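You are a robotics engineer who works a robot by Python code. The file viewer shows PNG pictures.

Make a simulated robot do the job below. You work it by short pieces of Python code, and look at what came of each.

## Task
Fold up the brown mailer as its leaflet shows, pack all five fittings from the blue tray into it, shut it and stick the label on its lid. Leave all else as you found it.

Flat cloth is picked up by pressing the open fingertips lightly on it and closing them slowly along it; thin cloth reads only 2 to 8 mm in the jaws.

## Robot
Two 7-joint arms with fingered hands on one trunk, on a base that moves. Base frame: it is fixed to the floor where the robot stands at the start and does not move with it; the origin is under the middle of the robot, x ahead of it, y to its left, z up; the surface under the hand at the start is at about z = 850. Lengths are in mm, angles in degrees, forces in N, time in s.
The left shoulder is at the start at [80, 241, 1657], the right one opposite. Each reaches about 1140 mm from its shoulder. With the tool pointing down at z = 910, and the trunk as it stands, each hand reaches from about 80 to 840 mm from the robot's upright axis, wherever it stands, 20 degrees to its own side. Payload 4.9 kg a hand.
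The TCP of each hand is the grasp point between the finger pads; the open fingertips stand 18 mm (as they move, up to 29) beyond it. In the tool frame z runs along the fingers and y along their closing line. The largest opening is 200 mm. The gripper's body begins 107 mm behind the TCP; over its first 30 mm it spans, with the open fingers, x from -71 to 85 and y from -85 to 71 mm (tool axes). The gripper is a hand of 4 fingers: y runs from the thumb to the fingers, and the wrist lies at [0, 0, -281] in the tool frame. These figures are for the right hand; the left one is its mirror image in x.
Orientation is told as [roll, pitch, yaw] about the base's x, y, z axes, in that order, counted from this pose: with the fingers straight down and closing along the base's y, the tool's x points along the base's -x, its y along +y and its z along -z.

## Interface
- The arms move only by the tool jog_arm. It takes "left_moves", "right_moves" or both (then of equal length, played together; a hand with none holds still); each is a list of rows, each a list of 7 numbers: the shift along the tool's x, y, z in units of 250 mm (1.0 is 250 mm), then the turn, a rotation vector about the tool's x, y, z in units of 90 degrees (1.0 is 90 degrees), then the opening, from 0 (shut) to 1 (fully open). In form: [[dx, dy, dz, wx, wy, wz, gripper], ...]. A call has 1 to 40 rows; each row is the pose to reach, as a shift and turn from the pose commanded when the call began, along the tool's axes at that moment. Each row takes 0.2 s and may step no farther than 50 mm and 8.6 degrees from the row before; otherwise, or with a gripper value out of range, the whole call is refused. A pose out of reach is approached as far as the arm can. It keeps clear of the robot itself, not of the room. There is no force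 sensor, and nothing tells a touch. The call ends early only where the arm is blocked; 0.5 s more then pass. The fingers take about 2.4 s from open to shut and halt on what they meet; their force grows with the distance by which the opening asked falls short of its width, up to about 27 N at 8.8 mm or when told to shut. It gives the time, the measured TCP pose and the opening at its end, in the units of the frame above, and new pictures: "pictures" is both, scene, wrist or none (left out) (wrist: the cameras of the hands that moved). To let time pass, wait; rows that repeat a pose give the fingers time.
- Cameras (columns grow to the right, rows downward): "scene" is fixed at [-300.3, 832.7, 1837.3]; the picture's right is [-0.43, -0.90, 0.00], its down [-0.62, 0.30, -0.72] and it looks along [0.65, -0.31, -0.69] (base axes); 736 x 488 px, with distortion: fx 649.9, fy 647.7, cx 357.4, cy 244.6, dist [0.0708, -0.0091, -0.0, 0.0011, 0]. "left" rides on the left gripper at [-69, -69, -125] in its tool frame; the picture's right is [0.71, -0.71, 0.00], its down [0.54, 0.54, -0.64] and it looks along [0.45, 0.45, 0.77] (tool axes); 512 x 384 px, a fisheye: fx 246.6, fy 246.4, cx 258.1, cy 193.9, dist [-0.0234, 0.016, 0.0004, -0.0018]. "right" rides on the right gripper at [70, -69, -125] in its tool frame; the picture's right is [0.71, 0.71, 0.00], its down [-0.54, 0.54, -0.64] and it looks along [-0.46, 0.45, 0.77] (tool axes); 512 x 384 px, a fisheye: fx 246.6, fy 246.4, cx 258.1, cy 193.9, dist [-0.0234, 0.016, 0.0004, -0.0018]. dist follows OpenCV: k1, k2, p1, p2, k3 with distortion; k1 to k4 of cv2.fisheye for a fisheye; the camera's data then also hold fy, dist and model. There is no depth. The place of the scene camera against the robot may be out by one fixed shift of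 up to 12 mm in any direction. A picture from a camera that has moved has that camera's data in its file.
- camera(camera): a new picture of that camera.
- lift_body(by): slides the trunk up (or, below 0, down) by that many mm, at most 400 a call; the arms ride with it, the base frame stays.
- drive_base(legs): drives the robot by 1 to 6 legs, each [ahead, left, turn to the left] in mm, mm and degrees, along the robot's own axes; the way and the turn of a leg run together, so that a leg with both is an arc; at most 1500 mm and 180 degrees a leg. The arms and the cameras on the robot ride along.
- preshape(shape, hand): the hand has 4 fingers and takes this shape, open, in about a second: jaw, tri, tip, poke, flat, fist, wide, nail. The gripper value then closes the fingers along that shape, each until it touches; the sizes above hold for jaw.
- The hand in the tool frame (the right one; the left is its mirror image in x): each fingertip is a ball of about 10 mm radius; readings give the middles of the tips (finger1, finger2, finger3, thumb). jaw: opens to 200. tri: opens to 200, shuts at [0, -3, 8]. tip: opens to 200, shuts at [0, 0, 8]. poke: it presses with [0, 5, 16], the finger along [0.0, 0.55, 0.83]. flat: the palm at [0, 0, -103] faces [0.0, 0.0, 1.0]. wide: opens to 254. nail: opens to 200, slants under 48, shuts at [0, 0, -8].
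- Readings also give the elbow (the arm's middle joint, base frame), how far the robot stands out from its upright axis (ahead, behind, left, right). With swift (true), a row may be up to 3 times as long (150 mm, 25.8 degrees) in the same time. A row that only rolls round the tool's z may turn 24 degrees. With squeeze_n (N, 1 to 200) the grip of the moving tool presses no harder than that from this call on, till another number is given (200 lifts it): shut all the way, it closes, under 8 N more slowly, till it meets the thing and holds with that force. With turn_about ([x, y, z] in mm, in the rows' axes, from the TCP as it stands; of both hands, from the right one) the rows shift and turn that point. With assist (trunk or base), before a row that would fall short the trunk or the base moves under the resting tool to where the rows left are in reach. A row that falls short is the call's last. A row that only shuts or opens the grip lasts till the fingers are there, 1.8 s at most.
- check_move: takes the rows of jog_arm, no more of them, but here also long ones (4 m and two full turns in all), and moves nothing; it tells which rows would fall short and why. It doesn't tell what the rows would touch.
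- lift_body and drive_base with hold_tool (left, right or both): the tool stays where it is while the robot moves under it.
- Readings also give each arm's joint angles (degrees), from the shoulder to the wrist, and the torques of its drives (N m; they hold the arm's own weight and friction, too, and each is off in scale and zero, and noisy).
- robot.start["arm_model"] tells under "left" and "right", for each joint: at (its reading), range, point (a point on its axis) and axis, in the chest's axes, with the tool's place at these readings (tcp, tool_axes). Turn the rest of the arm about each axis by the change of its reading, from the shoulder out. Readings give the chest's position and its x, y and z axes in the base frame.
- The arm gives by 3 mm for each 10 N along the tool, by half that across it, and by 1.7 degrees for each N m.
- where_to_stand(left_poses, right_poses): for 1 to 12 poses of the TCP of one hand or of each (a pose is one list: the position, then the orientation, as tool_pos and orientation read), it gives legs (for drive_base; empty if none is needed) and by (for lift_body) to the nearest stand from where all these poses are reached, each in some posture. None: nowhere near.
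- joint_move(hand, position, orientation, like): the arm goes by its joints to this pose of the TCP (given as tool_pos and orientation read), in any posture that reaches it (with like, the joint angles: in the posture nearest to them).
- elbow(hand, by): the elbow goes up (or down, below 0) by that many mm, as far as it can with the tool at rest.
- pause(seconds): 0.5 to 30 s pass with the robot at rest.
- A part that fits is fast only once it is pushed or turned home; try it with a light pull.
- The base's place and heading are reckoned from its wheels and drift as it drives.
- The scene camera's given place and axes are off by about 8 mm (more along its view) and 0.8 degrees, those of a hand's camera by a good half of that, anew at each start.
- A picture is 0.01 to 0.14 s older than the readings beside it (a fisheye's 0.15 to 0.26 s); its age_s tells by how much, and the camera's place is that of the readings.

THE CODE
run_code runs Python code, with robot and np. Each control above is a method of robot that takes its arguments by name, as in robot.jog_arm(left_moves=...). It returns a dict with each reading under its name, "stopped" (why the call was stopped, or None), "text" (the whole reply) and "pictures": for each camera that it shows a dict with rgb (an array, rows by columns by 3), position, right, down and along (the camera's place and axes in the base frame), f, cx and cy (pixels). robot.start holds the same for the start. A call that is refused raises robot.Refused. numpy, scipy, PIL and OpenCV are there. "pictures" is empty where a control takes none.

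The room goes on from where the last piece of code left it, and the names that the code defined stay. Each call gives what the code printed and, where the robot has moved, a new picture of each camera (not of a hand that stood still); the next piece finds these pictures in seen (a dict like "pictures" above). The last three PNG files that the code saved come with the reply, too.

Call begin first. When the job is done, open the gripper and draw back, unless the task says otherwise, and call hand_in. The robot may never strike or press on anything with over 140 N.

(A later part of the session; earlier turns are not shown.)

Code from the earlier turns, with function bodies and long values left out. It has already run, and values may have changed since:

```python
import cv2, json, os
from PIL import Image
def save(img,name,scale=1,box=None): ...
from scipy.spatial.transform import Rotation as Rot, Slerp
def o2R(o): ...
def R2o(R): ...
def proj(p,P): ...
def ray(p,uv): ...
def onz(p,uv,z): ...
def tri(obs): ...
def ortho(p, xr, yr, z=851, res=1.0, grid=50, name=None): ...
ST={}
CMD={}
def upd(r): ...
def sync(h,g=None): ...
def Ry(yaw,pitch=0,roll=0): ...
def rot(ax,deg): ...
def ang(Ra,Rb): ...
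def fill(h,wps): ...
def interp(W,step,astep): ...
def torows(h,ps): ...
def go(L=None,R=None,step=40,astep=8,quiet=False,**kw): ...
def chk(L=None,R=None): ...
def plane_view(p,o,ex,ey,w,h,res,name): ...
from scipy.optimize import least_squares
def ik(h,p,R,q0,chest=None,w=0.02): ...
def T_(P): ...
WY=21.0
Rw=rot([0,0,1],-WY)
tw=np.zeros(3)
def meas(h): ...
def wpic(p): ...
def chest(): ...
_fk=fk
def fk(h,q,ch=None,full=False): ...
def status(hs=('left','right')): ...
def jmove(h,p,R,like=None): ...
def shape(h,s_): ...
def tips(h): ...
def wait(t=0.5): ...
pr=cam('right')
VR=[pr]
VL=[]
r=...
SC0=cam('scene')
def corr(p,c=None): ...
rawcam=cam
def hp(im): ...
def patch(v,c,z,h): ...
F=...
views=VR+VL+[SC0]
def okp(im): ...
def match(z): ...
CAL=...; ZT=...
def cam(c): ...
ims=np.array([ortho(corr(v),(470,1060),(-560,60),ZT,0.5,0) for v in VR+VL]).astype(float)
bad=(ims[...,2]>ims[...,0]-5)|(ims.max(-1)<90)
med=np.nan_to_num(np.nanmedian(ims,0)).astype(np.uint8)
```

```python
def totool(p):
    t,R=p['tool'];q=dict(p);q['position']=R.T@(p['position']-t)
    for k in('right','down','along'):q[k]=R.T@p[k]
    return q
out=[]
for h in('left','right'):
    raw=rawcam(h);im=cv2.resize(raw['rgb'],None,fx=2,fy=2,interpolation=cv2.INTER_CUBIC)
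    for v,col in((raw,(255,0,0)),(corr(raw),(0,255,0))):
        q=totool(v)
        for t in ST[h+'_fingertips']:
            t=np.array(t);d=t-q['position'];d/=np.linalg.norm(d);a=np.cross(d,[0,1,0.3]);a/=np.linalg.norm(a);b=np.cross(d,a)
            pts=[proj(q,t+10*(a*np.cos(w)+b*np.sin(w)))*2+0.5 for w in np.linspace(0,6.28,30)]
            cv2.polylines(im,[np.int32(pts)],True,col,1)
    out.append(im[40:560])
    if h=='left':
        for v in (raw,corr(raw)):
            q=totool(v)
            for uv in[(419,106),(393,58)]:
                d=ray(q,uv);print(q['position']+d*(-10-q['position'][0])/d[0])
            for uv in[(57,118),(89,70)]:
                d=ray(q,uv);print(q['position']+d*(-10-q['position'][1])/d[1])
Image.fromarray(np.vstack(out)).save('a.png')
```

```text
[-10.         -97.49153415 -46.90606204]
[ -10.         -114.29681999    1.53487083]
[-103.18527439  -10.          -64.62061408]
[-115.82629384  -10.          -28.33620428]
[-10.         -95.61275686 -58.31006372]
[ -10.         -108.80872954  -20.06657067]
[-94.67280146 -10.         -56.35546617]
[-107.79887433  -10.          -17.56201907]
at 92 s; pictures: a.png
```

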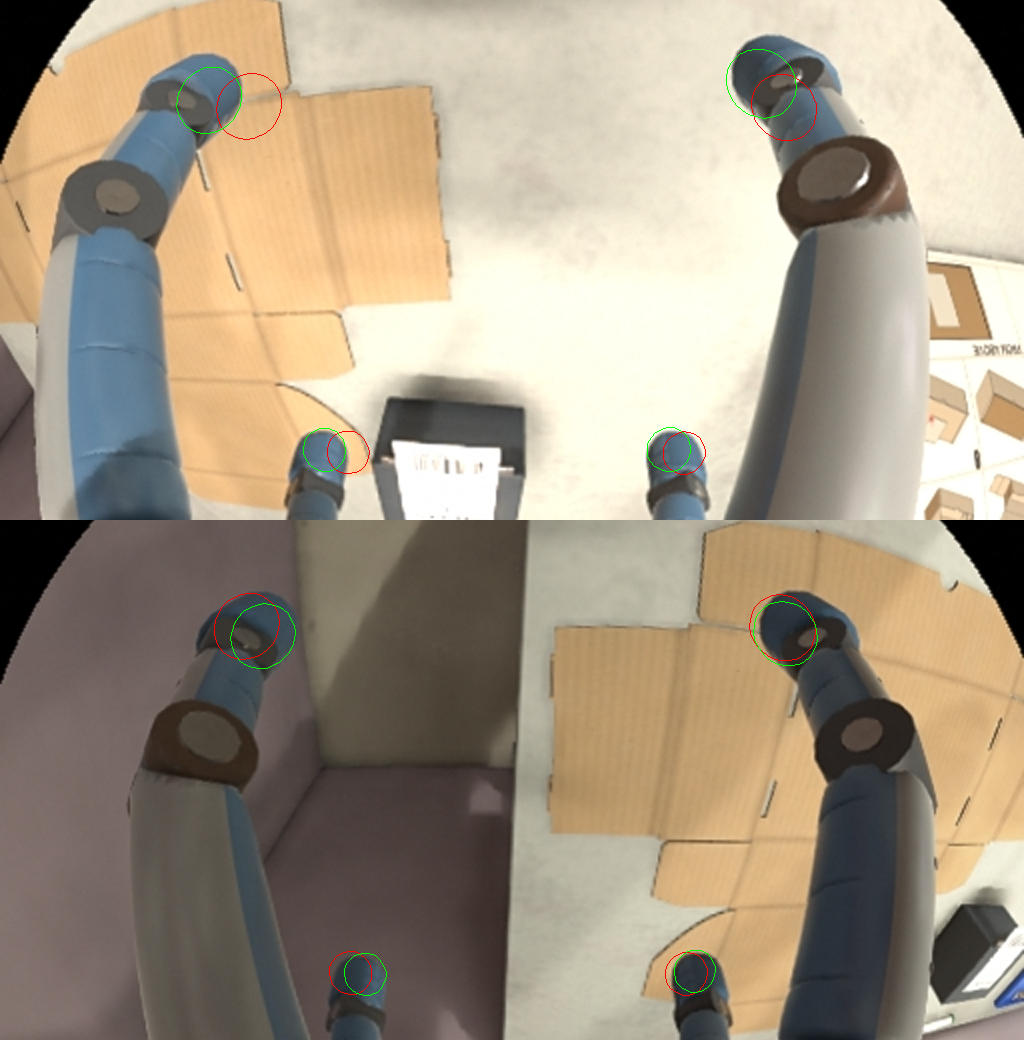

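```python
HP={};ims=[]
for shp,g in [('jaw',0.5),('jaw',0.25),('jaw',0.0),('nail',0.3),('nail',0.2),('poke',None)]:
    if ST['left_shape']!=shp: shape('left',shp)
    if g is not None: go(L=[(None,None,g)],quiet=True)
    wait(0.7);p=cam('left');HP[(shp,g)]=(totool(p),np.array(ST['left_fingertips']));ims.append(p['rgb']);print(shp,g,ST['left_fingertips'])
Image.fromarray(np.vstack([np.hstack(ims[:3]),np.hstack(ims[3:])])).save('a.png')
```

```text
jaw 0.5 [[-60.2, 0.1, 7.4], [0.3, 59.9, 8.3], [60.0, -0.1, 7.7], [0.6, -59.9, 7.5]]
jaw 0.25 [[-35.5, 0.0, 7.7], [-0.2, 33.6, 7.9], [34.0, 0.5, 7.7], [-0.2, -35.2, 7.6]]
jaw 0.0 [[-11.0, -0.1, 9.1], [-0.2, 7.7, 9.0], [10.7, 0.8, 9.1], [-0.1, -6.9, 9.1]]
nail 0.3 [[-144.5, 0.5, -12.2], [-0.3, 39.2, -0.3], [144.5, 0.6, -12.1], [-0.8, -40.2, 0.7]]
nail 0.2 [[-146.5, -0.2, -14.0], [0.0, 29.6, -8.7], [146.5, 0.0, -12.9], [-0.1, -30.0, -8.2]]
poke None [[-34.7, -0.5, -38.8], [0.3, 33.7, -37.9], [33.8, -0.2, -38.0], [-0.6, 0.2, 7.7]]
at 109 s; pictures: scene, left, a.png
```

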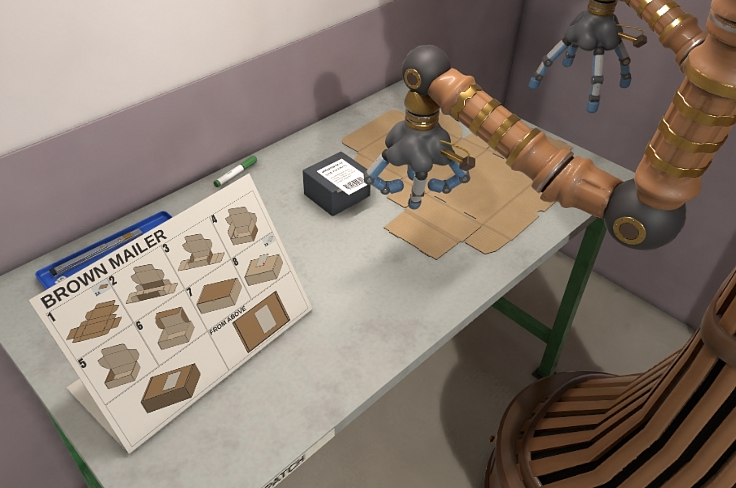

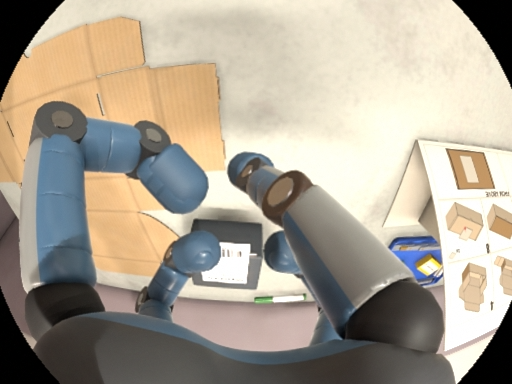

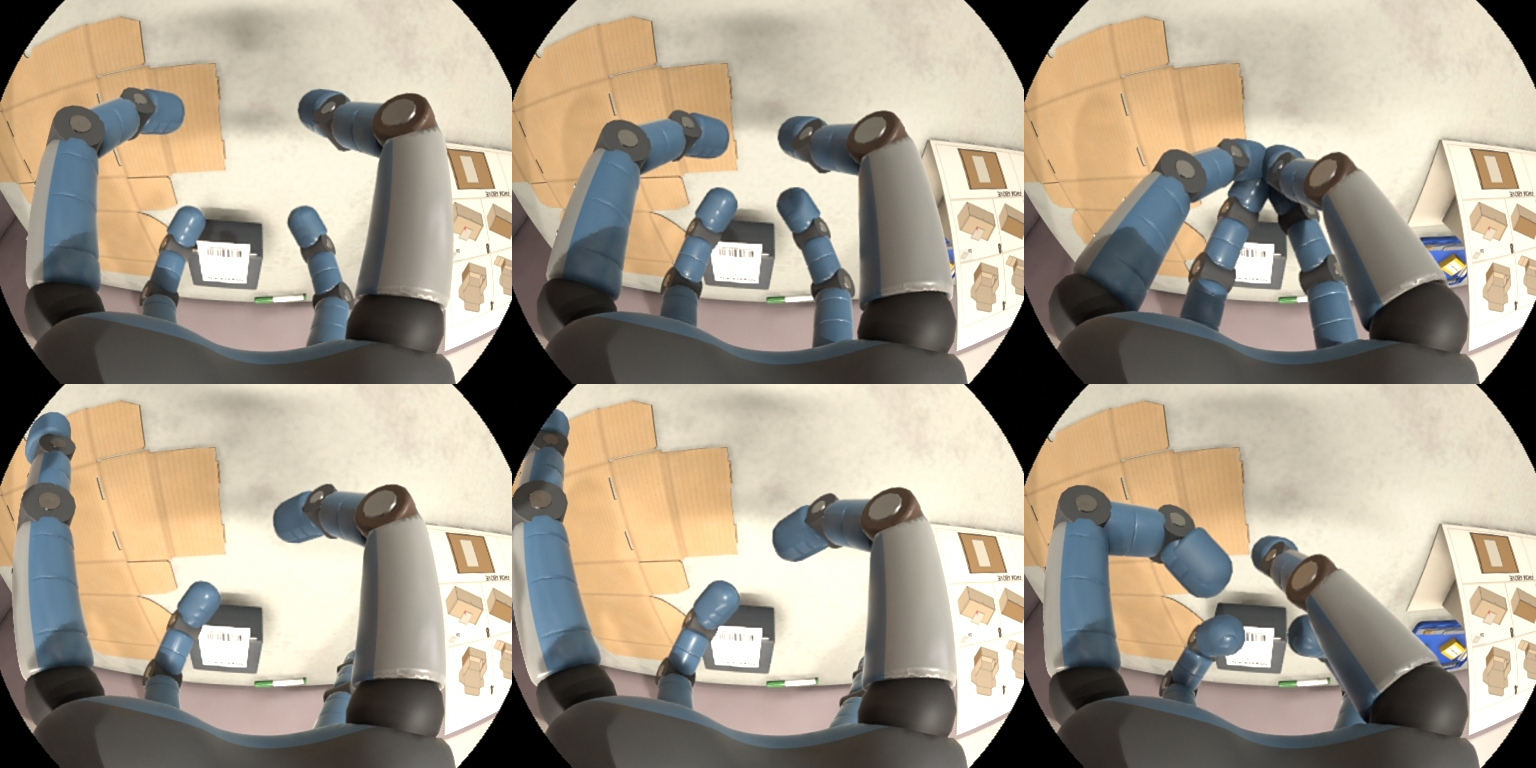

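```python
D={('jaw',0.5):[(403,113),(333,106),(80,125),(139,104)],('jaw',0.25):[(872-512,129),(808-512,135),(626-512,138),(685-512,128)],('jaw',0.0):[(1323-1024,176),(1289-1024,163),(1183-1024,168),(1238-1024,156)],
('nail',0.3):[(385,506-384),(318,496-384),(48,501-384),(53,441-384)],('nail',0.2):[(890-512,507-384),(820-512,508-384)],('poke',None):[(285,189),(249,167),(61,119),(152,135)]}
for k,u in D.items():
    q,t=HP[k];o=[]
    for i,uv in enumerate(u):
        d=ray(q,uv);a=0 if i<2 else 1
        P=q['position']+d*(-10.5-q['position'][a])/d[a];o.append((round(-P[1-a]),round(P[2])))
    print(k,'thumb',o[:2],t[3],'finger',o[2:],t[0])
```

```text
('jaw', 0.5) thumb [(90, -57), (72, -22)] [  0.6 -59.9   7.5] finger [(86, -53), (75, -16)] [-60.2   0.1   7.4]
('jaw', 0.25) thumb [(75, -49), (50, -21)] [ -0.2 -35.2   7.6] finger [(72, -47), (54, -15)] [-35.5   0.    7.7]
('jaw', 0.0) thumb [(47, -50), (30, -23)] [-0.1 -6.9  9.1] finger [(50, -46), (28, -13)] [-11.   -0.1   9.1]
('nail', 0.3) thumb [(83, -55), (65, -17)] [ -0.8 -40.2   0.7] finger [(97, -59), (125, -28)] [-144.5    0.5  -12.2]
('nail', 0.2) thumb [(81, -53), (58, -20)] [ -0.1 -30.   -8.2] finger [] [-146.5   -0.2  -14. ]
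('poke', None) thumb [(40, -51), (19, -15)] [-0.6  0.2  7.7] finger [(93, -56), (60, -31)] [-34.7  -0.5 -38.8]
at 109 s; pictures: none, as the robot has not moved
```

```python
def fing(shp,g):
    # returns for f1,f2,f3,thumb: [(r,z) PIP, DIP, tip]
    gs=[0,.25,.5,1.];J=np.array([[(50,-43),(27,-14),(10,8)],[(73,-46),(52,-15),(35,8)],[(87,-52),(73,-17),(60,8)],[(95,-57),(108,-19),(110,8)]],float)
    jw=np.array([[np.interp(g,gs,J[:,i,j]) for j in(0,1)] for i in range(3)])
    side=np.array([(97,-59),(125,-30),(144,-11)],float)
    if shp in('jaw','tri'): return [jw]*4
    if shp=='tip': return [side,jw,side,jw]
    if shp=='nail':
        N=np.array([[(66,-46),(34,-19),(8,-9)],[(81,-50),(56,-19),(30,-8.5)],[(83,-52),(63,-17),(40,0)],J[2],J[3]],float)
        n=np.array([[np.interp(g,[0,.2,.3,.5,1],N[:,i,j]) for j in(0,1)] for i in range(3)]);return [side,n,side,n]
    if shp=='poke':
        c=np.array([(93,-56),(60,-31),(34,-38)],float);return [c,c,c,np.array([(40,-46),(18,-14),(0,8)],float)]
def hand_spheres(h,p,R,shp,g,wrist=True):
    S=[];sx=1 if h=='right' else -1
    for d,f in zip([(sx,0),(0,1),(-sx,0),(0,-1)],fing(shp,g)):
        pts=[np.array([r*d[0],r*d[1],z]) for r,z in [(52,-105)]+list(f)]
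        for i in range(3):
            for t in np.linspace(0,1,[8,6,4][i],endpoint=False): S.append(np.r_[pts[i]*(1-t)+pts[i+1]*t,[13,12,11][i]])
        S.append(np.r_[pts[3],10])
    for a in np.arange(8)*np.pi/4: S.append([45*np.cos(a),45*np.sin(a),-132,30])
    for z in(-135,-165,-195,-225,-255): S.append([0,0,z,42])
    S.append([0,0,-281,55]);S.append([sx*73,-73,-133,20]);S.append([sx*55,-55,-160,14])
    S=np.array(S,float);S[:,:3]=S[:,:3]@R.T+p;return S
def clear_hh(A,B):
    d=np.linalg.norm(A[:,None,:3]-B[None,:,:3],axis=2)-A[:,None,3]-B[None,:,3];return d.min()
# ---- mailer model (box frame: origin floor centre, top face; X back, Y left)
BX=dict(x=652.7,y=-251.5,z=852.5,yaw=0.,f=0,b=0,efl=0,efr=0,ebl=0,ebr=0,sl=0,sr=0,pl=0,pr=0,il=0,ir=0,lid=0,dl=0,dr=0,t=0)
HW,HL,HH=81.3,127.,79.
def panels(B):
    def child(F,o,out,a):
        R,t=F;out=np.array(out,float);ax=np.cross(out,[0,0,1.]);Rc=rot(ax,a);return (R@Rc,t+R@np.array(o,float))
    F0=(rot([0,0,1],B['yaw']),np.array([B['x'],B['y'],B['z']]));P={}
    def add(n,F,poly): P[n]=(np.c_[np.array(poly,float),np.zeros(len(poly))]@F[0].T+F[1],F)
    add('base',F0,[(-HW,-HL),(HW,-HL),(HW,HL),(-HW,HL)])
    for n,sx in(('f',-1),('b',1)):
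        Fw=child(F0,(sx*HW,0,0),(sx,0,0),B[n]);add(n,Fw,[(0,-125.3),(sx*HH,-125.3),(sx*HH,125.3),(0,125.3)])
        for m,sy in(('l',1),('r',-1)):
            Fe=child(Fw,(0,sy*125.3,0),(0,sy,0),B['e'+n+m]);add('e'+n+m,Fe,[(sx*4,0),(sx*75,0),(sx*73,sy*55),(sx*61,sy*77),(sx*4,sy*77)])
        if n=='b':
            Fl=child(Fw,(78.5,0,0),(1,0,0),B['lid']);add('lid',Fl,[(0,-118),(157,-118),(157,118),(0,118)])
            Ft=child(Fl,(157,0,0),(1,0,0),B['t']);add('t',Ft,[(0,-113),(62,-113),(75,-100),(75,100),(62,113),(0,113)])
            for m,sy in(('l',1),('r',-1)):
                Fd=child(Fl,(0,sy*118,0),(0,sy,0),B['d'+m]);add('d'+m,Fd,[(2,0),(152,0),(129,sy*68),(74,sy*68),(40,sy*52),(15,sy*30),(3,sy*10)])
    for m,sy in(('l',1),('r',-1)):
        Fs=child(F0,(0,sy*HL,0),(0,sy,0),B['s'+m]);add('s'+m,Fs,[(-HW,0),(HW,0),(HW,sy*78.5),(-HW,sy*78.5)])
        Fp=child(Fs,(0,sy*78.5,0),(0,sy,0),B['p'+m]);add('p'+m,Fp,[(-79,0),(79,0),(79,sy*8),(-79,sy*8)])
        Fi=child(Fp,(0,sy*8,0),(0,sy,0),B['i'+m]);add('i'+m,Fi,[(-77.5,0),(77.5,0),(77.5,sy*77),(-77.5,sy*77)])
    return P
def draw(p,B=None,sc=2,box=None,only=None,name=None,extra=()):
    im=cv2.resize(p['rgb'],None,fx=sc,fy=sc,interpolation=cv2.INTER_CUBIC)
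    if B is not False:
      for n,(poly,F) in panels(BX if B is None else B).items():
        if only and n not in only: continue
        pts=np.vstack([np.linspace(poly[i],poly[(i+1)%len(poly)],12) for i in range(len(poly))]);uv=(proj(p,pts)+.5)*sc-.5
        for u in uv[(uv[:,0]>-100)]: cv2.circle(im,(int(round(u[0])),int(round(u[1]))),1,(255,0,0),-1)
    for P in extra:
        u=(proj(p,P)+.5)*sc-.5;cv2.circle(im,(int(round(u[0])),int(round(u[1]))),3,(0,255,0),1)
    if box: im=im[int(box[1]*sc):int(box[3]*sc),int(box[0]*sc):int(box[2]*sc)]
    if name: Image.fromarray(im).save(name)
    return im
def clear_box(S,B=None,skip=()):
    out={}
    for n,(poly,(R,t)) in panels(BX if B is None else B).items():
        if n in skip: continue
        q=(S[:,:3]-t)@R;pl=((poly-t)@R)[:,:2].astype(np.float32)
        d2=np.array([max(0,-cv2.pointPolygonTest(pl,(float(a),float(b)),True)) for a,b in q[:,:2]])
        out[n]=round(float((np.hypot(d2,np.maximum(0,np.abs(q[:,2]+1.25)-1.25))-S[:,3]).min()),1)
    return {k:v for k,v in sorted(out.items(),key=lambda kv:kv[1]) if v<25}
def tilt(az,deg,yaw):
    # hand body leans toward azimuth az by deg
    a=np.radians(az);return rot([-np.sin(a),np.cos(a),0],deg)@Ry(yaw)
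def at(P,R,loc): return np.array(P,float)-R@np.array(loc,float)
RL=tilt(90,30,-90);print(RL[:,2])
pL=at([665,-155,862.5],RL,[0,0,8])
A=hand_spheres('left',pL,RL,'jaw',0)
RR=tilt(180,7,-90)
for P in [(480,-345,862),(510,-345,900),(570,-345,915),(600,-345,905)]:
    print(clear_hh(A,hand_spheres('right',at(P,RR,[0,-33,-7]),RR,'nail',0.23)))
chk(L=[(pL,RL)]);chk(R=[(at((470,-345,862),RR,[0,-33,-7]),RR)])
draw(cam('scene'),sc=3,box=(330,90,620,280),name='a.png');
```

```text
[-3.06161700e-17 -5.00000000e-01 -8.66025404e-01]
108.42813835034238
80.00078376982809
47.202765839446045
22.873622972288423
every row is in reach
left fingertips at the last pose, as now bent (base frame): [[680.0, 86.0, 920.0], [701.0, 126.0, 902.0], [659.0, 142.0, 885.0], [678.0, 93.0, 862.0]]
every row is in reach
right fingertips at the last pose, as now bent (base frame): [[554.0, -41.0, 851.0], [694.0, -104.0, 864.0], [632.0, -244.0, 850.0], [491.0, -182.0, 837.0]]
at 109 s; pictures: scene, a.png
```

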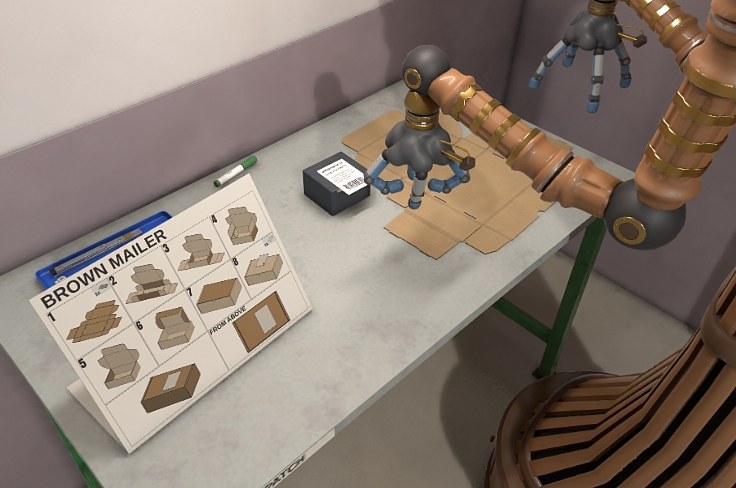

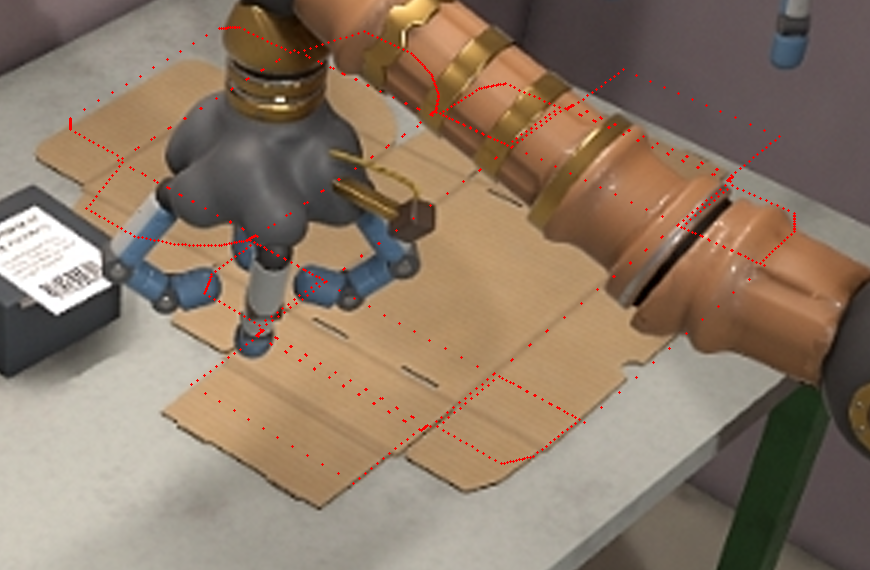

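```python
raw=rawcam('scene')
z2=lambda u,v:np.array([330+(u+.5)/3-.5,90+(v+.5)/3-.5])
pts=[((729.5,38.5,852.5),z2(163,413)),((574,39,852.5),z2(320,506)),((696,-129,852.5),z2(330,328)),((609,-129,852.5),z2(420,376)),((696.5,-373.5,852.5),z2(505,197)),((500,-251.5,852.5),z2(628,363)),((567,-49,852.5),z2(406,458)),((1035,-141,852.5),z2(37,156))]
pts.append((tips('left')[3],z2(253,341)))
t=tips('right');print(t,proj(raw,t).round())
save(raw['rgb'],'b.png',4,(500,20,660,130))
def fitscene(pts):
    f=lambda c:np.r_[np.ravel([proj(corr(raw,c),np.array(P,float))-uv for P,uv in pts]),c/np.array([15,15,15,1,1,1])*0.5]
    so=least_squares(f,np.zeros(6));print(so.x.round(2),so.fun.round(1));return so.x
CAL['scene']=fitscene(pts)
draw(cam('scene'),sc=3,box=(330,20,680,280),name='a.png',extra=list(tips('right'))+list(tips('left')));
```

```text
[[ 540.6 -483.4 1010.7]
 [ 695.1 -481.8 1011. ]
 [ 694.3 -636.5 1011. ]
 [ 540.  -638.6 1010.4]] [[596. 102.]
 [538.  80.]
 [571.  58.]
 [628.  78.]]
[ -3.92 -12.36 -15.26  -0.12   0.3    0.3 ] [-0.4 -0.3  0.8  1.4  0.4  0.2  0.1  0.4  0.1 -0.4 -0.1  0.3 -1.1 -1.4
  0.1  0.2  0.  -0.5 -0.1 -0.4 -0.5 -0.1  0.2  0.2]
at 109 s; pictures: b.png, a.png
```

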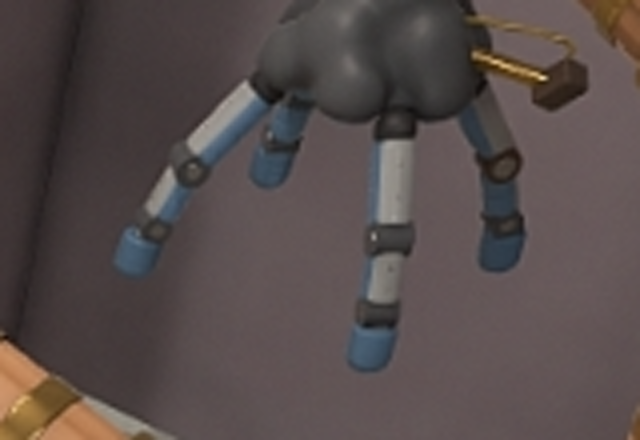

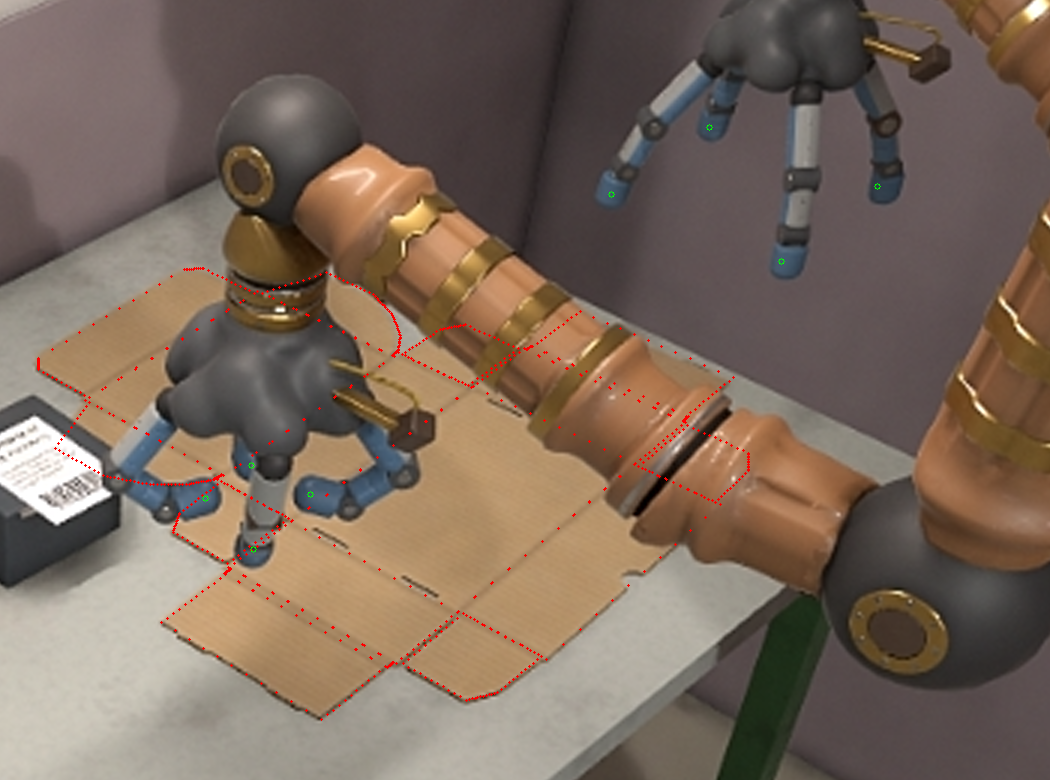

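```python
shape('left','jaw');go(L=[(None,None,0.0)],quiet=True)
go(L=[(pL+[0,0,100],RL),(pL+[0,0,15],RL)])
def step(h,d,n=1,show=True):
    for i in range(n):
        go(**{h[0].upper():[(CMD[h][0]+np.array(d,float),)]},quiet=True)
        p,R=meas(h)
        if show: print(CMD[h][0].round(1),'err',(p-CMD[h][0]).round(1),'a %.1f'%ang(R,CMD[h][1]),'tipz',tips(h)[:,2],'tq',np.round(ST[h+'_joint torques'],1))
step('left',[0,0,-2],8)
```

```text
left pos [ 664.6 -151.7  882.5] ori [  0.2 -30.  -90. ] w 0.1 err [-0.4 -0.7 -1.9] aerr 0.2 J [ -2   4  -7  80  31 -80   4] elb [ 259.   48. 1215.]
[ 665.  -151.   882.4] err [-0.4 -0.2 -3.1] a 0.1 tipz [875.4 871.  866.7 871.3] tq [-0.8 13.4  0.8 17.2  1.4  0.1  0.2]
[ 665.  -151.   880.4] err [-1.8 -1.6 -1.9] a 0.1 tipz [874.6 870.2 865.9 870.5] tq [-1.3 13.6  1.3 17.1  1.6  0.1  0.2]
[ 665.  -151.   878.4] err [-0.1 -1.8 -1.3] a 0.1 tipz [873.2 868.8 864.5 869.1] tq [-1.3 13.4  1.9 17.2  1.4  0.   0.2]
[ 665.  -151.   876.4] err [ 0.1 -2.4 -1.6] a 0.1 tipz [870.9 866.5 862.2 866.8] tq [-0.8 13.5  1.7 17.6  1.6  0.   0.3]
[ 665.  -151.   874.4] err [ 0.1 -1.2  0.5] a 0.1 tipz [871.  866.6 862.3 867. ] tq [-0.9 13.1  1.2 15.1  1.   0.4  0.2]
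[ 665.  -151.   872.4] err [ 0.2 -1.   2.2] a 0.1 tipz [870.7 866.3 862.4 866.8] tq [-0.4 12.5  1.7 13.5  0.3  0.4  0.1]
[ 665.  -151.   870.4] err [ 0.9 -1.1  3.5] a 0.1 tipz [870.8 865.6 861.7 866.1] tq [-1.  12.7  1.6 12.1 -0.3  0.9  0.3]
[ 665.  -151.   868.4] err [ 1.  -1.   5.2] a 0.1 tipz [870.5 866.3 862.6 865.8] tq [-1.5 10.9  1.   9.4 -0.6  1.3  0.1]
at 123 s; pictures: scene, left
```

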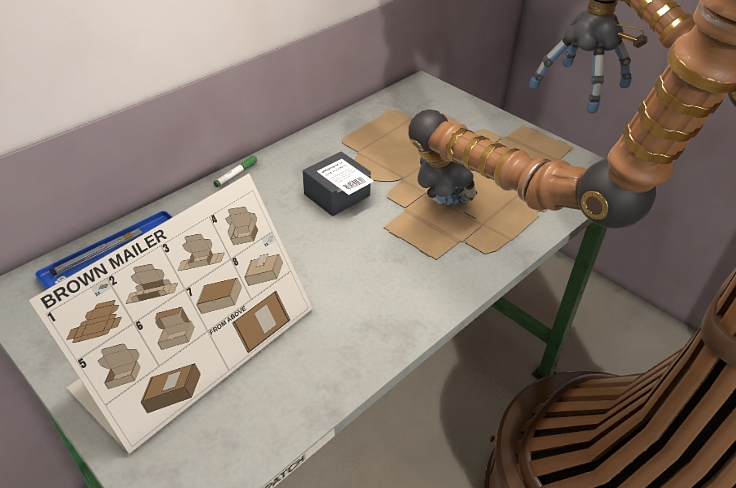

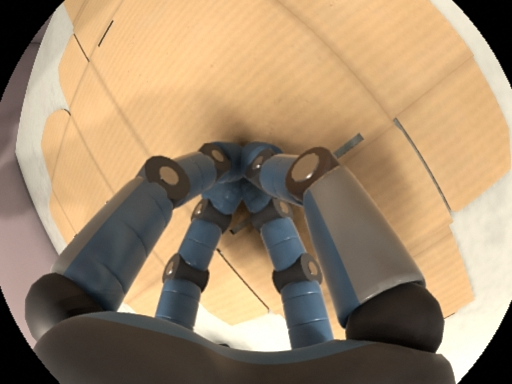

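```python
step('left',[0,0,1.5],1)
shape('right','nail');go(R=[(None,None,0.23)],quiet=True);wait();print(ST['right_fingertips'])
pR=at((470,-345,863),RR,ST['right_fingertips'][3])
go(R=[([540,-450,1000],Ry(-90)),(pR+[0,0,60],RR),(pR+[0,0,8],RR)])
step('right',[0,0,-1.5],8)
```

```text
[ 665.  -151.   869.9] err [ 0.9 -1.1  3.9] a 0.3 tipz [870.6 866.4 862.2 866. ] tq [-2.  11.8  1.  12.4 -0.2  1.1  0.2]
[[144.8, -0.6, -11.7], [0.3, 33.2, -8.1], [-144.5, -0.2, -12.7], [0.4, -33.5, -8.1]]
right pos [ 503.1 -346.4  868.6] ori [  7.1   0.1 -90.1] w 47.3 err [-1.2 -1.   1.6] aerr 0.2 J [ 11 -21 -17 105  -7 -78   6] elb [  65. -387. 1227.]
[ 504.2 -345.4  865.5] err [-0.3 -1.   0.6] a 0.2 tipz [878.8 878.2 876.9 870. ] tq [-0.8  3.4 -4.3  9.1 -0.4  0.3  0.1]
[ 504.2 -345.4  864. ] err [-1.   0.  -0.2] a 0.2 tipz [876.5 875.9 874.6 867.7] tq [-1.1  3.6 -4.9  8.4 -0.6  0.2  0.1]
[ 504.2 -345.4  862.5] err [-1.4 -0.4  0.9] a 0.2 tipz [876.1 875.5 874.2 867.3] tq [-0.5  4.1 -4.7  9.  -0.4  0.4  0.2]
[ 504.2 -345.4  861. ] err [-1.5 -0.5 -0.1] a 0.2 tipz [873.6 873.  871.7 864.8] tq [-0.9  3.3 -4.   9.2 -0.3  0.3  0.1]
[ 504.2 -345.4  859.5] err [-1.6 -0.1 -1.6] a 0.2 tipz [870.6 870.  868.7 861.8] tq [-1.6  3.7 -5.1  8.6 -0.4  0.3  0.2]
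[ 504.2 -345.4  858. ] err [-2.5 -0.3 -0.7] a 0.2 tipz [870.  869.4 868.1 861.2] tq [-0.2  3.  -4.5  8.5 -0.4  0.4  0.1]
[ 504.2 -345.4  856.5] err [-2.8  1.  -0.4] a 0.1 tipz [868.8 868.2 866.9 860.6] tq [ 0.1  3.2 -4.   8.2 -0.5  0.3  0.3]
[ 504.2 -345.4  855. ] err [-2.5  1.1  0.9] a 0.1 tipz [868.6 868.  866.7 860.4] tq [-1.1  2.8 -4.4  7.5 -0.4  0.6  0.3]
at 136 s; pictures: scene, right
```

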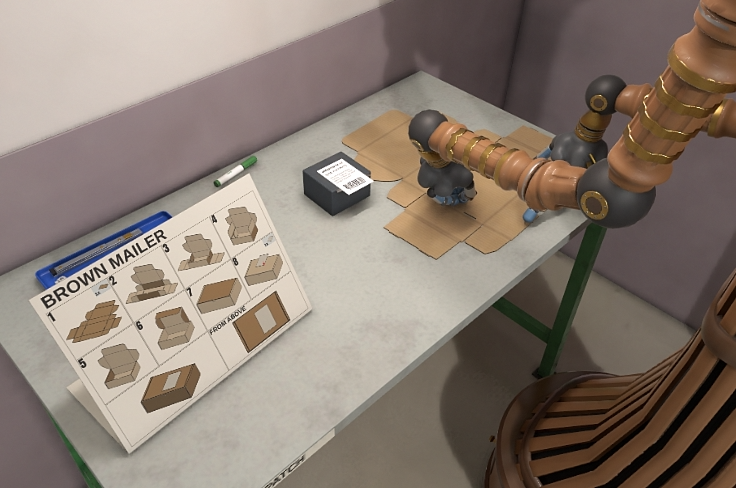

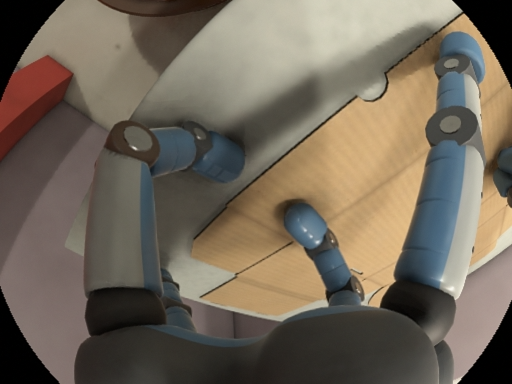

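```python
def show(ims,name,cols=3,sc=1):
    ims=list(ims)
    while len(ims)%cols: ims.append(np.zeros_like(ims[0]))
    im=np.vstack([np.hstack(ims[i:i+cols]) for i in range(0,len(ims),cols)])
    if sc!=1: im=cv2.resize(im,None,fx=sc,fy=sc,interpolation=cv2.INTER_CUBIC)
    Image.fromarray(im).save(name)
ims=[]
for d in [12,4,4,4,4,4]:
    step('right',[d,0,0]);print('   thumb',tips('right')[3],ST['right_fingertips'][3]);ims.append(cam('right')['rgb'][100:260,170:350])
show(ims,'a.png',3,2.5)
```

```text
[ 516.2 -345.4  855. ] err [-0.9  0.8 -0.2] a 0.1 tipz [867.3 866.8 865.9 859. ] tq [-0.5  3.3 -4.   8.1 -0.4  0.5  0.1]
   thumb [ 481.7 -345.5  859. ] [-0.9, -32.9, -8.2]
[ 520.2 -345.4  855. ] err [-1.7  0.7  0.1] a 0.2 tipz [867.9 867.1 865.9 859.3] tq [-1.1  4.2 -4.1  8.1 -0.4  0.9  0.1]
   thumb [ 484.9 -345.6  859.3] [-0.9, -32.9, -8.2]
[ 524.2 -345.4  855. ] err [-2.4  1.2 -0. ] a 0.2 tipz [867.8 867.  865.8 859.2] tq [-0.5  4.8 -4.4  6.9 -0.5  0.8  0. ]
   thumb [ 488.2 -345.1  859.2] [-0.9, -32.9, -8.2]
[ 528.2 -345.4  855. ] err [-4.6  1.   1.1] a 0.5 tipz [869.1 867.9 866.7 860.7] tq [-0.9  7.2 -4.2  7.  -0.4  1.6  0.2]
   thumb [ 489.2 -344.1  860.7] [0.4, -33.7, -8.5]
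[ 532.2 -345.4  855. ] err [-4.7  1.   0.1] a 0.6 tipz [868.1 866.9 865.7 859.1] tq [-0.8  7.5 -4.2  8.1 -0.4  2.   0.1]
   thumb [ 494.5 -344.2  859.1] [0.2, -32.4, -7.7]
[ 536.2 -345.4  855. ] err [-3.   0.4  1.2] a 0.5 tipz [869.2 868.  866.8 859.2] tq [-1.4  7.9 -4.7  8.8 -0.3  1.9  0.2]
   thumb [ 499.4 -345.5  859.2] [-0.5, -33.3, -6.8]
at 139 s; pictures: scene, right, a.png
```

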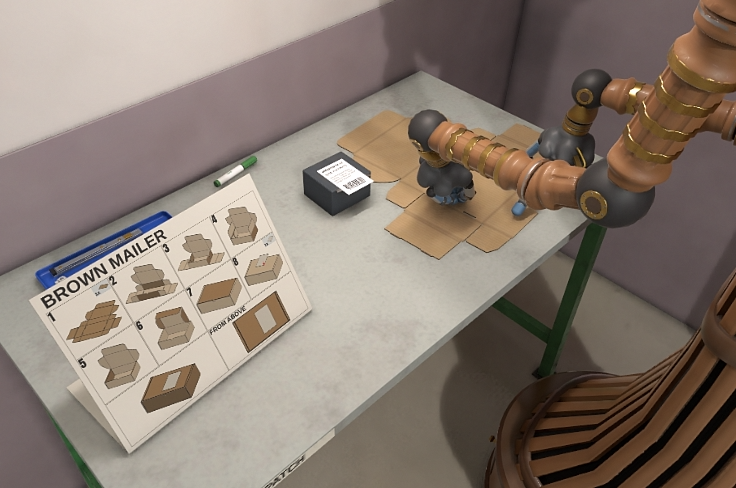

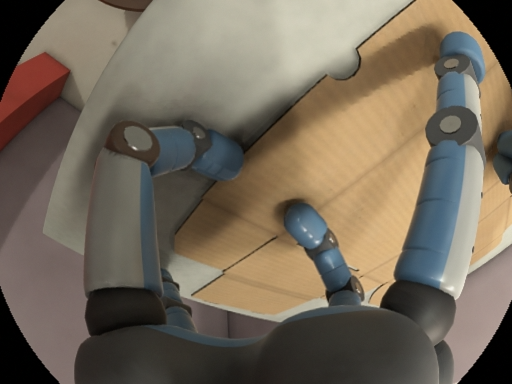

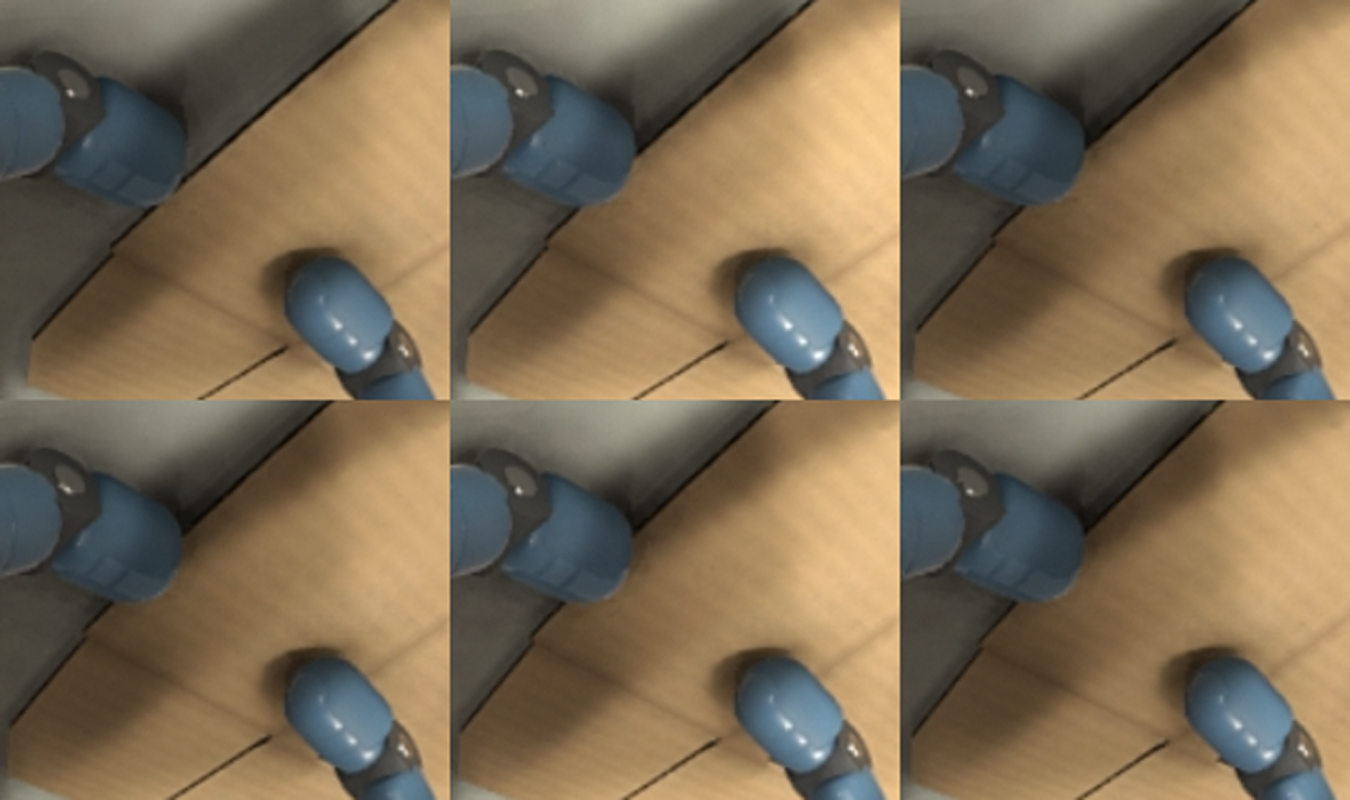

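```python
ims=[];ims2=[]
for d in [(0.5,0,3),(0.5,0,3),(1,0,4)]:
    step('right',d);print('   thumb',tips('right')[3],ST['right_fingertips'][3]);ims.append(cam('right')['rgb'][100:260,170:350])
show(ims,'a.png',3,2.5)
draw(cam('right'),name='b.png');
```

```text
[ 536.7 -345.4  858. ] err [-3.9  1.1 -0.8] a 0.2 tipz [870.  869.2 868.  859.7] tq [-0.5  7.2 -4.4  9.5 -0.7  1.2  0.2]
   thumb [ 498.9 -344.6  859.7] [-0.3, -33.4, -6.5]
[ 537.2 -345.4  861. ] err [-3.7 -0.  -1.4] a 0.1 tipz [872.4 871.6 870.4 860.1] tq [-1.6  7.9 -4.5 10.2 -0.5  1.2  0.3]
   thumb [ 498.8 -344.9  860.1] [0.5, -34.4, -4.7]
[ 538.2 -345.4  865. ] err [-2.   0.6 -0.4] a 0.2 tipz [877.3 876.7 875.4 864.3] tq [-0.9  8.4 -5.2 10.6 -0.3  0.9  0.3]
   thumb [ 502.3 -344.6  864.3] [0.2, -33.7, -3.9]
at 141 s; pictures: scene, right, a.png, b.png
```

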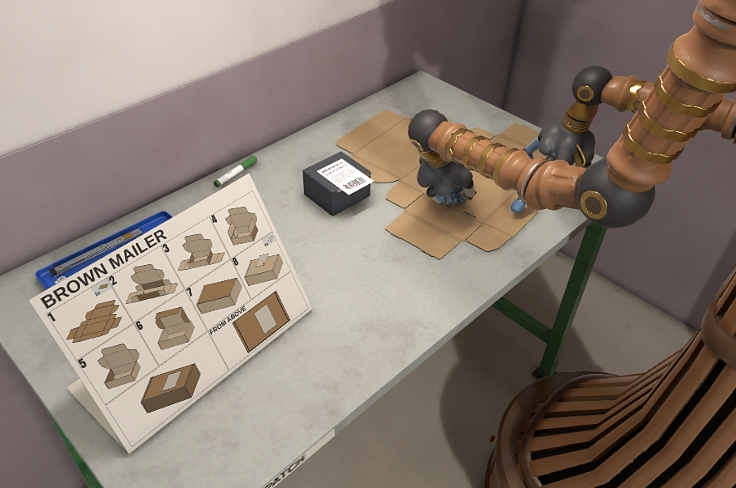

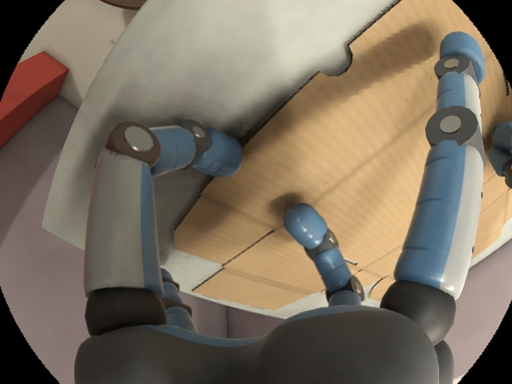

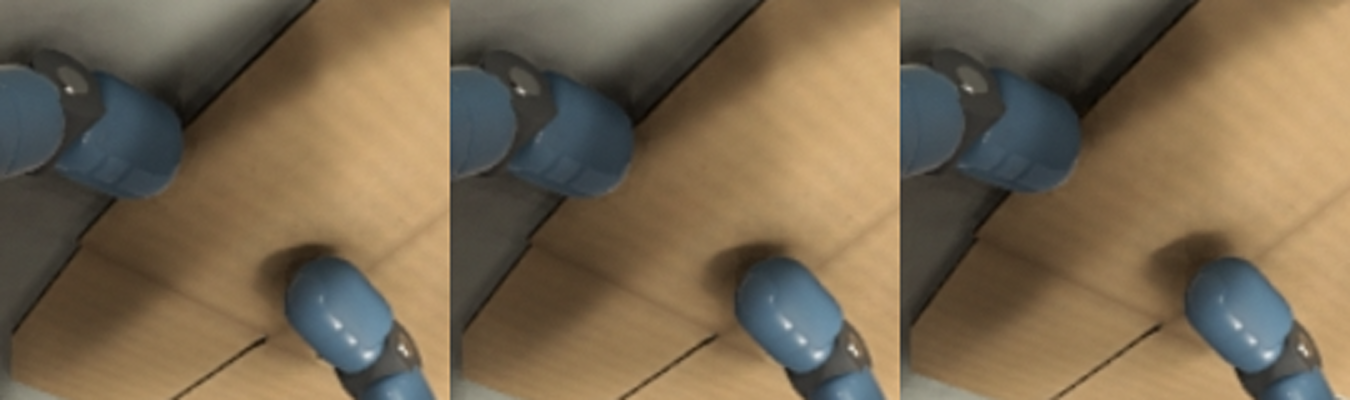

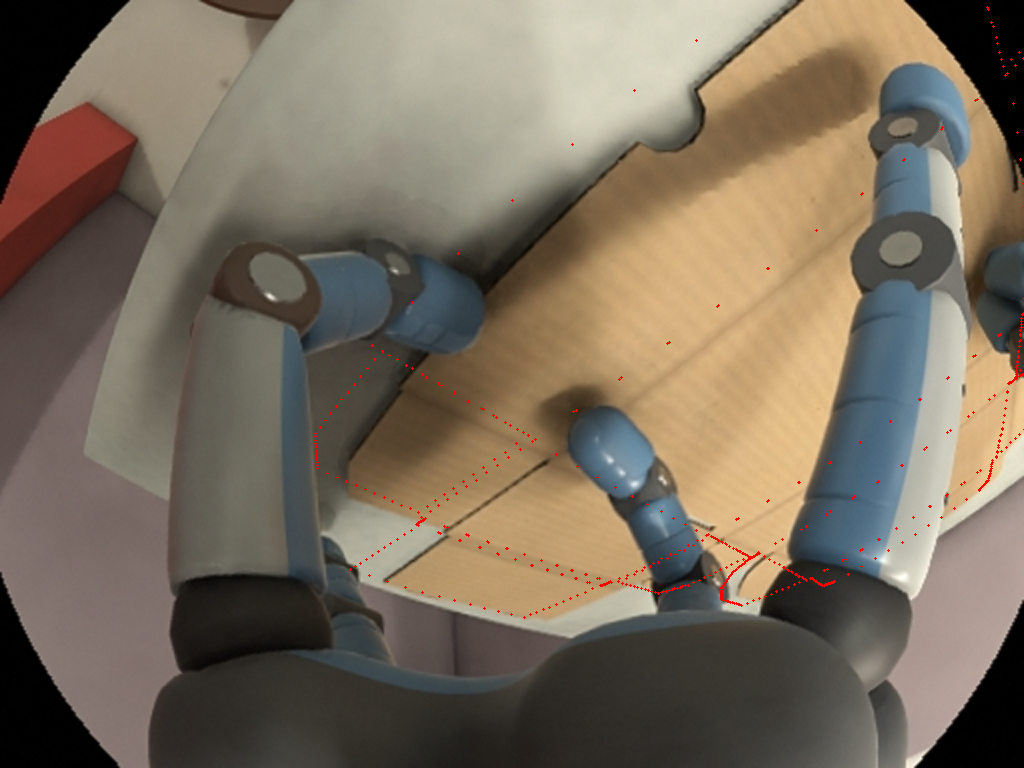

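```python
ims=[];ims2=[]
for d in [(0.5,0,5),(1,0,5),(1.5,0,5)]:
    step('right',d);print('   thumb',tips('right')[3],ST['right_fingertips'][3]);ims.append(cam('right')['rgb'][100:260,170:350])
show(ims,'a.png',3,2.5)
draw(cam('left'),False,name='b.png');
```

```text
[ 538.7 -345.4  870. ] err [-1.2 -1.1 -2.7] a 0.1 tipz [880.  879.4 878.1 871. ] tq [-1.1  5.8 -4.5  8.4 -0.2  0.3  0.2]
   thumb [ 505.5 -346.3  871. ] [0.3, -31.3, -7.6]
[ 539.7 -345.4  875. ] err [-2.4 -1.2 -1.8] a 0.1 tipz [885.9 885.3 884.  876.9] tq [-1.1  6.9 -4.8  8.7 -0.3  0.3  0.1]
   thumb [ 505.4 -346.3  876.9] [0.3, -31.3, -7.6]
[ 541.2 -345.4  880. ] err [-1.8 -1.6 -0.7] a 0.2 tipz [892.  891.5 890.1 882.9] tq [-1.4  6.8 -4.6  8.9 -0.4  0.3  0.2]
   thumb [ 507.5 -346.6  882.9] [0.3, -31.3, -7.6]
at 143 s; pictures: scene, right, a.png, b.png
```

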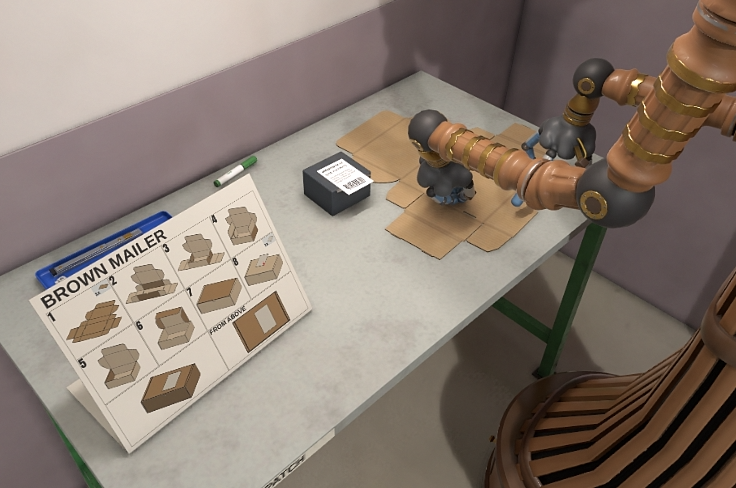

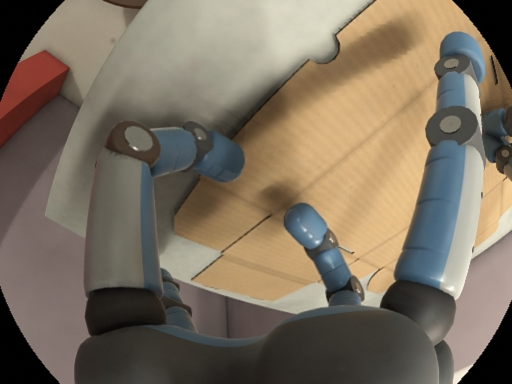

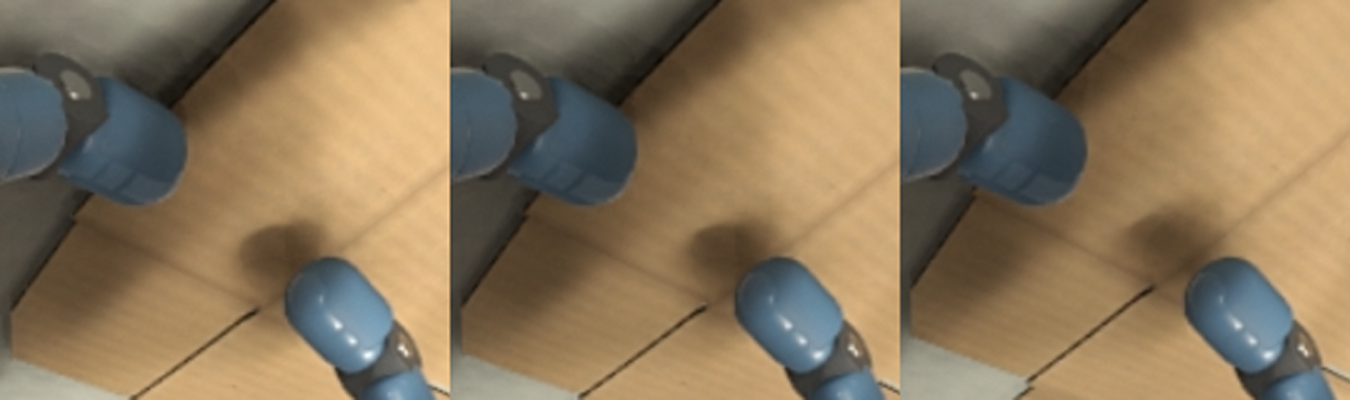

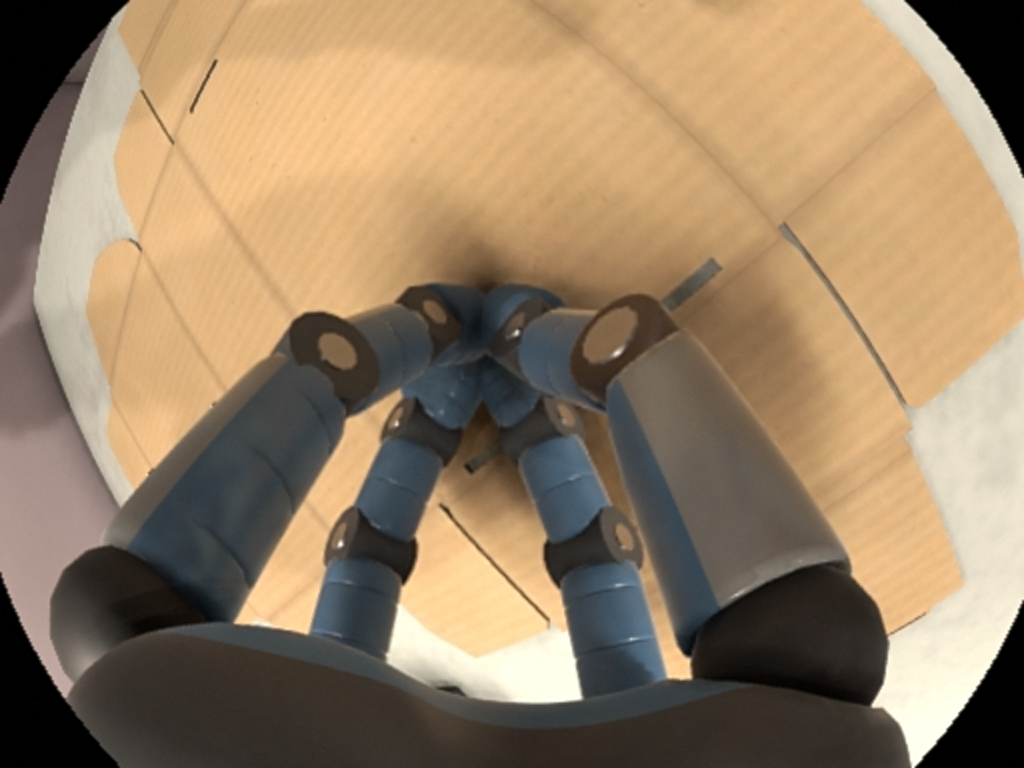

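```python
go(R=[(CMD['right'][0]+[0,0,80],),([560,-520,1000],Ry(-45))])
go(L=[(CMD['left'][0]+[0,0,40],),([640,-230,1000],Ry(-135))])
go(L=[(None,None,1.0)],quiet=True);wait()
MED=med.copy()
def locate_flat(p,B,rad=330):
    # fits x,y,yaw of the floor from the flat mosaic
    ref=hp(cv2.resize(MED,None,fx=.5,fy=.5,interpolation=cv2.INTER_AREA));obs=[]
    for it in range(2):
        obs=[];Rz=rot([0,0,1],B['yaw'])
        xs=np.arange(1060,470,-1.)-.25;ys=np.arange(60,-560,-1.)-.25;X,Y=np.meshgrid(xs,ys,indexing='ij')
        P=np.stack([X-652.7,Y+251.5,0*X],-1)@Rz.T+[B['x'],B['y'],B['z']]
        uv=proj(p,P).astype(np.float32);im=cv2.remap(p['rgb'],uv[...,0],uv[...,1],cv2.INTER_CUBIC);cur=hp(im)
        for c in F:
            if np.hypot(c[0]-652.7,c[1]+251.5)>rad: continue
            r0=int(1060-c[0]);c0=int(60-c[1])
            if r0<40 or c0<40 or r0>550 or c0>580: continue
            if not okp(im[r0-22:r0+22,c0-22:c0+22]): continue
            m=cv2.matchTemplate(cur[r0-38:r0+38,c0-38:c0+38],ref[r0-18:r0+18,c0-18:c0+18],cv2.TM_CCOEFF_NORMED)
            r_,c_=np.unravel_index(m.argmax(),m.shape)
            if m.max()>0.6: obs.append((c[0]-652.7,c[1]+251.5,-(r_-20),-(c_-20)))
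        o=np.array(obs,float)
        so=least_squares(lambda x:np.r_[x[0]-np.radians(x[2])*o[:,1]-o[:,2],x[1]+np.radians(x[2])*o[:,0]-o[:,3]],np.zeros(3),loss='cauchy',f_scale=1.5)
        d=Rz@np.r_[so.x[:2],0];B['x']+=d[0];B['y']+=d[1];B['yaw']+=so.x[2]
    print(len(obs),'med res',np.median(np.abs(so.fun)).round(2),round(B['x'],1),round(B['y'],1),round(B['yaw'],2))
p=cam('left');BX['yaw']=3;BX['x']+=5
locate_flat(p,BX)
draw(p,name='a.png')
ortho(cam('right'),(350,800),(-650,-150),850,0.6,50,'b.png');
```

```text
right pos [ 557.1 -521.   998.8] ori [  0.5   0.1 -44.9] w 47.5 err [-2.9 -1.  -1.2] aerr 0.5 J [  10   -9    3  114    1 -105  -59] elb [ 155. -424. 1209.]
left pos [ 640.2 -231.3 1001.1] ori [-1.000e-01  1.000e-01 -1.349e+02] w 0.1 err [ 0.2 -1.3  1.1] aerr 0.2 J [ -10   12  -27   93    5 -103   -8] elb [ 309.   15. 1227.]
10 med res 0.94 662.1 -250.7 2.83
at 150 s; pictures: scene, right, left, a.png, b.png
```

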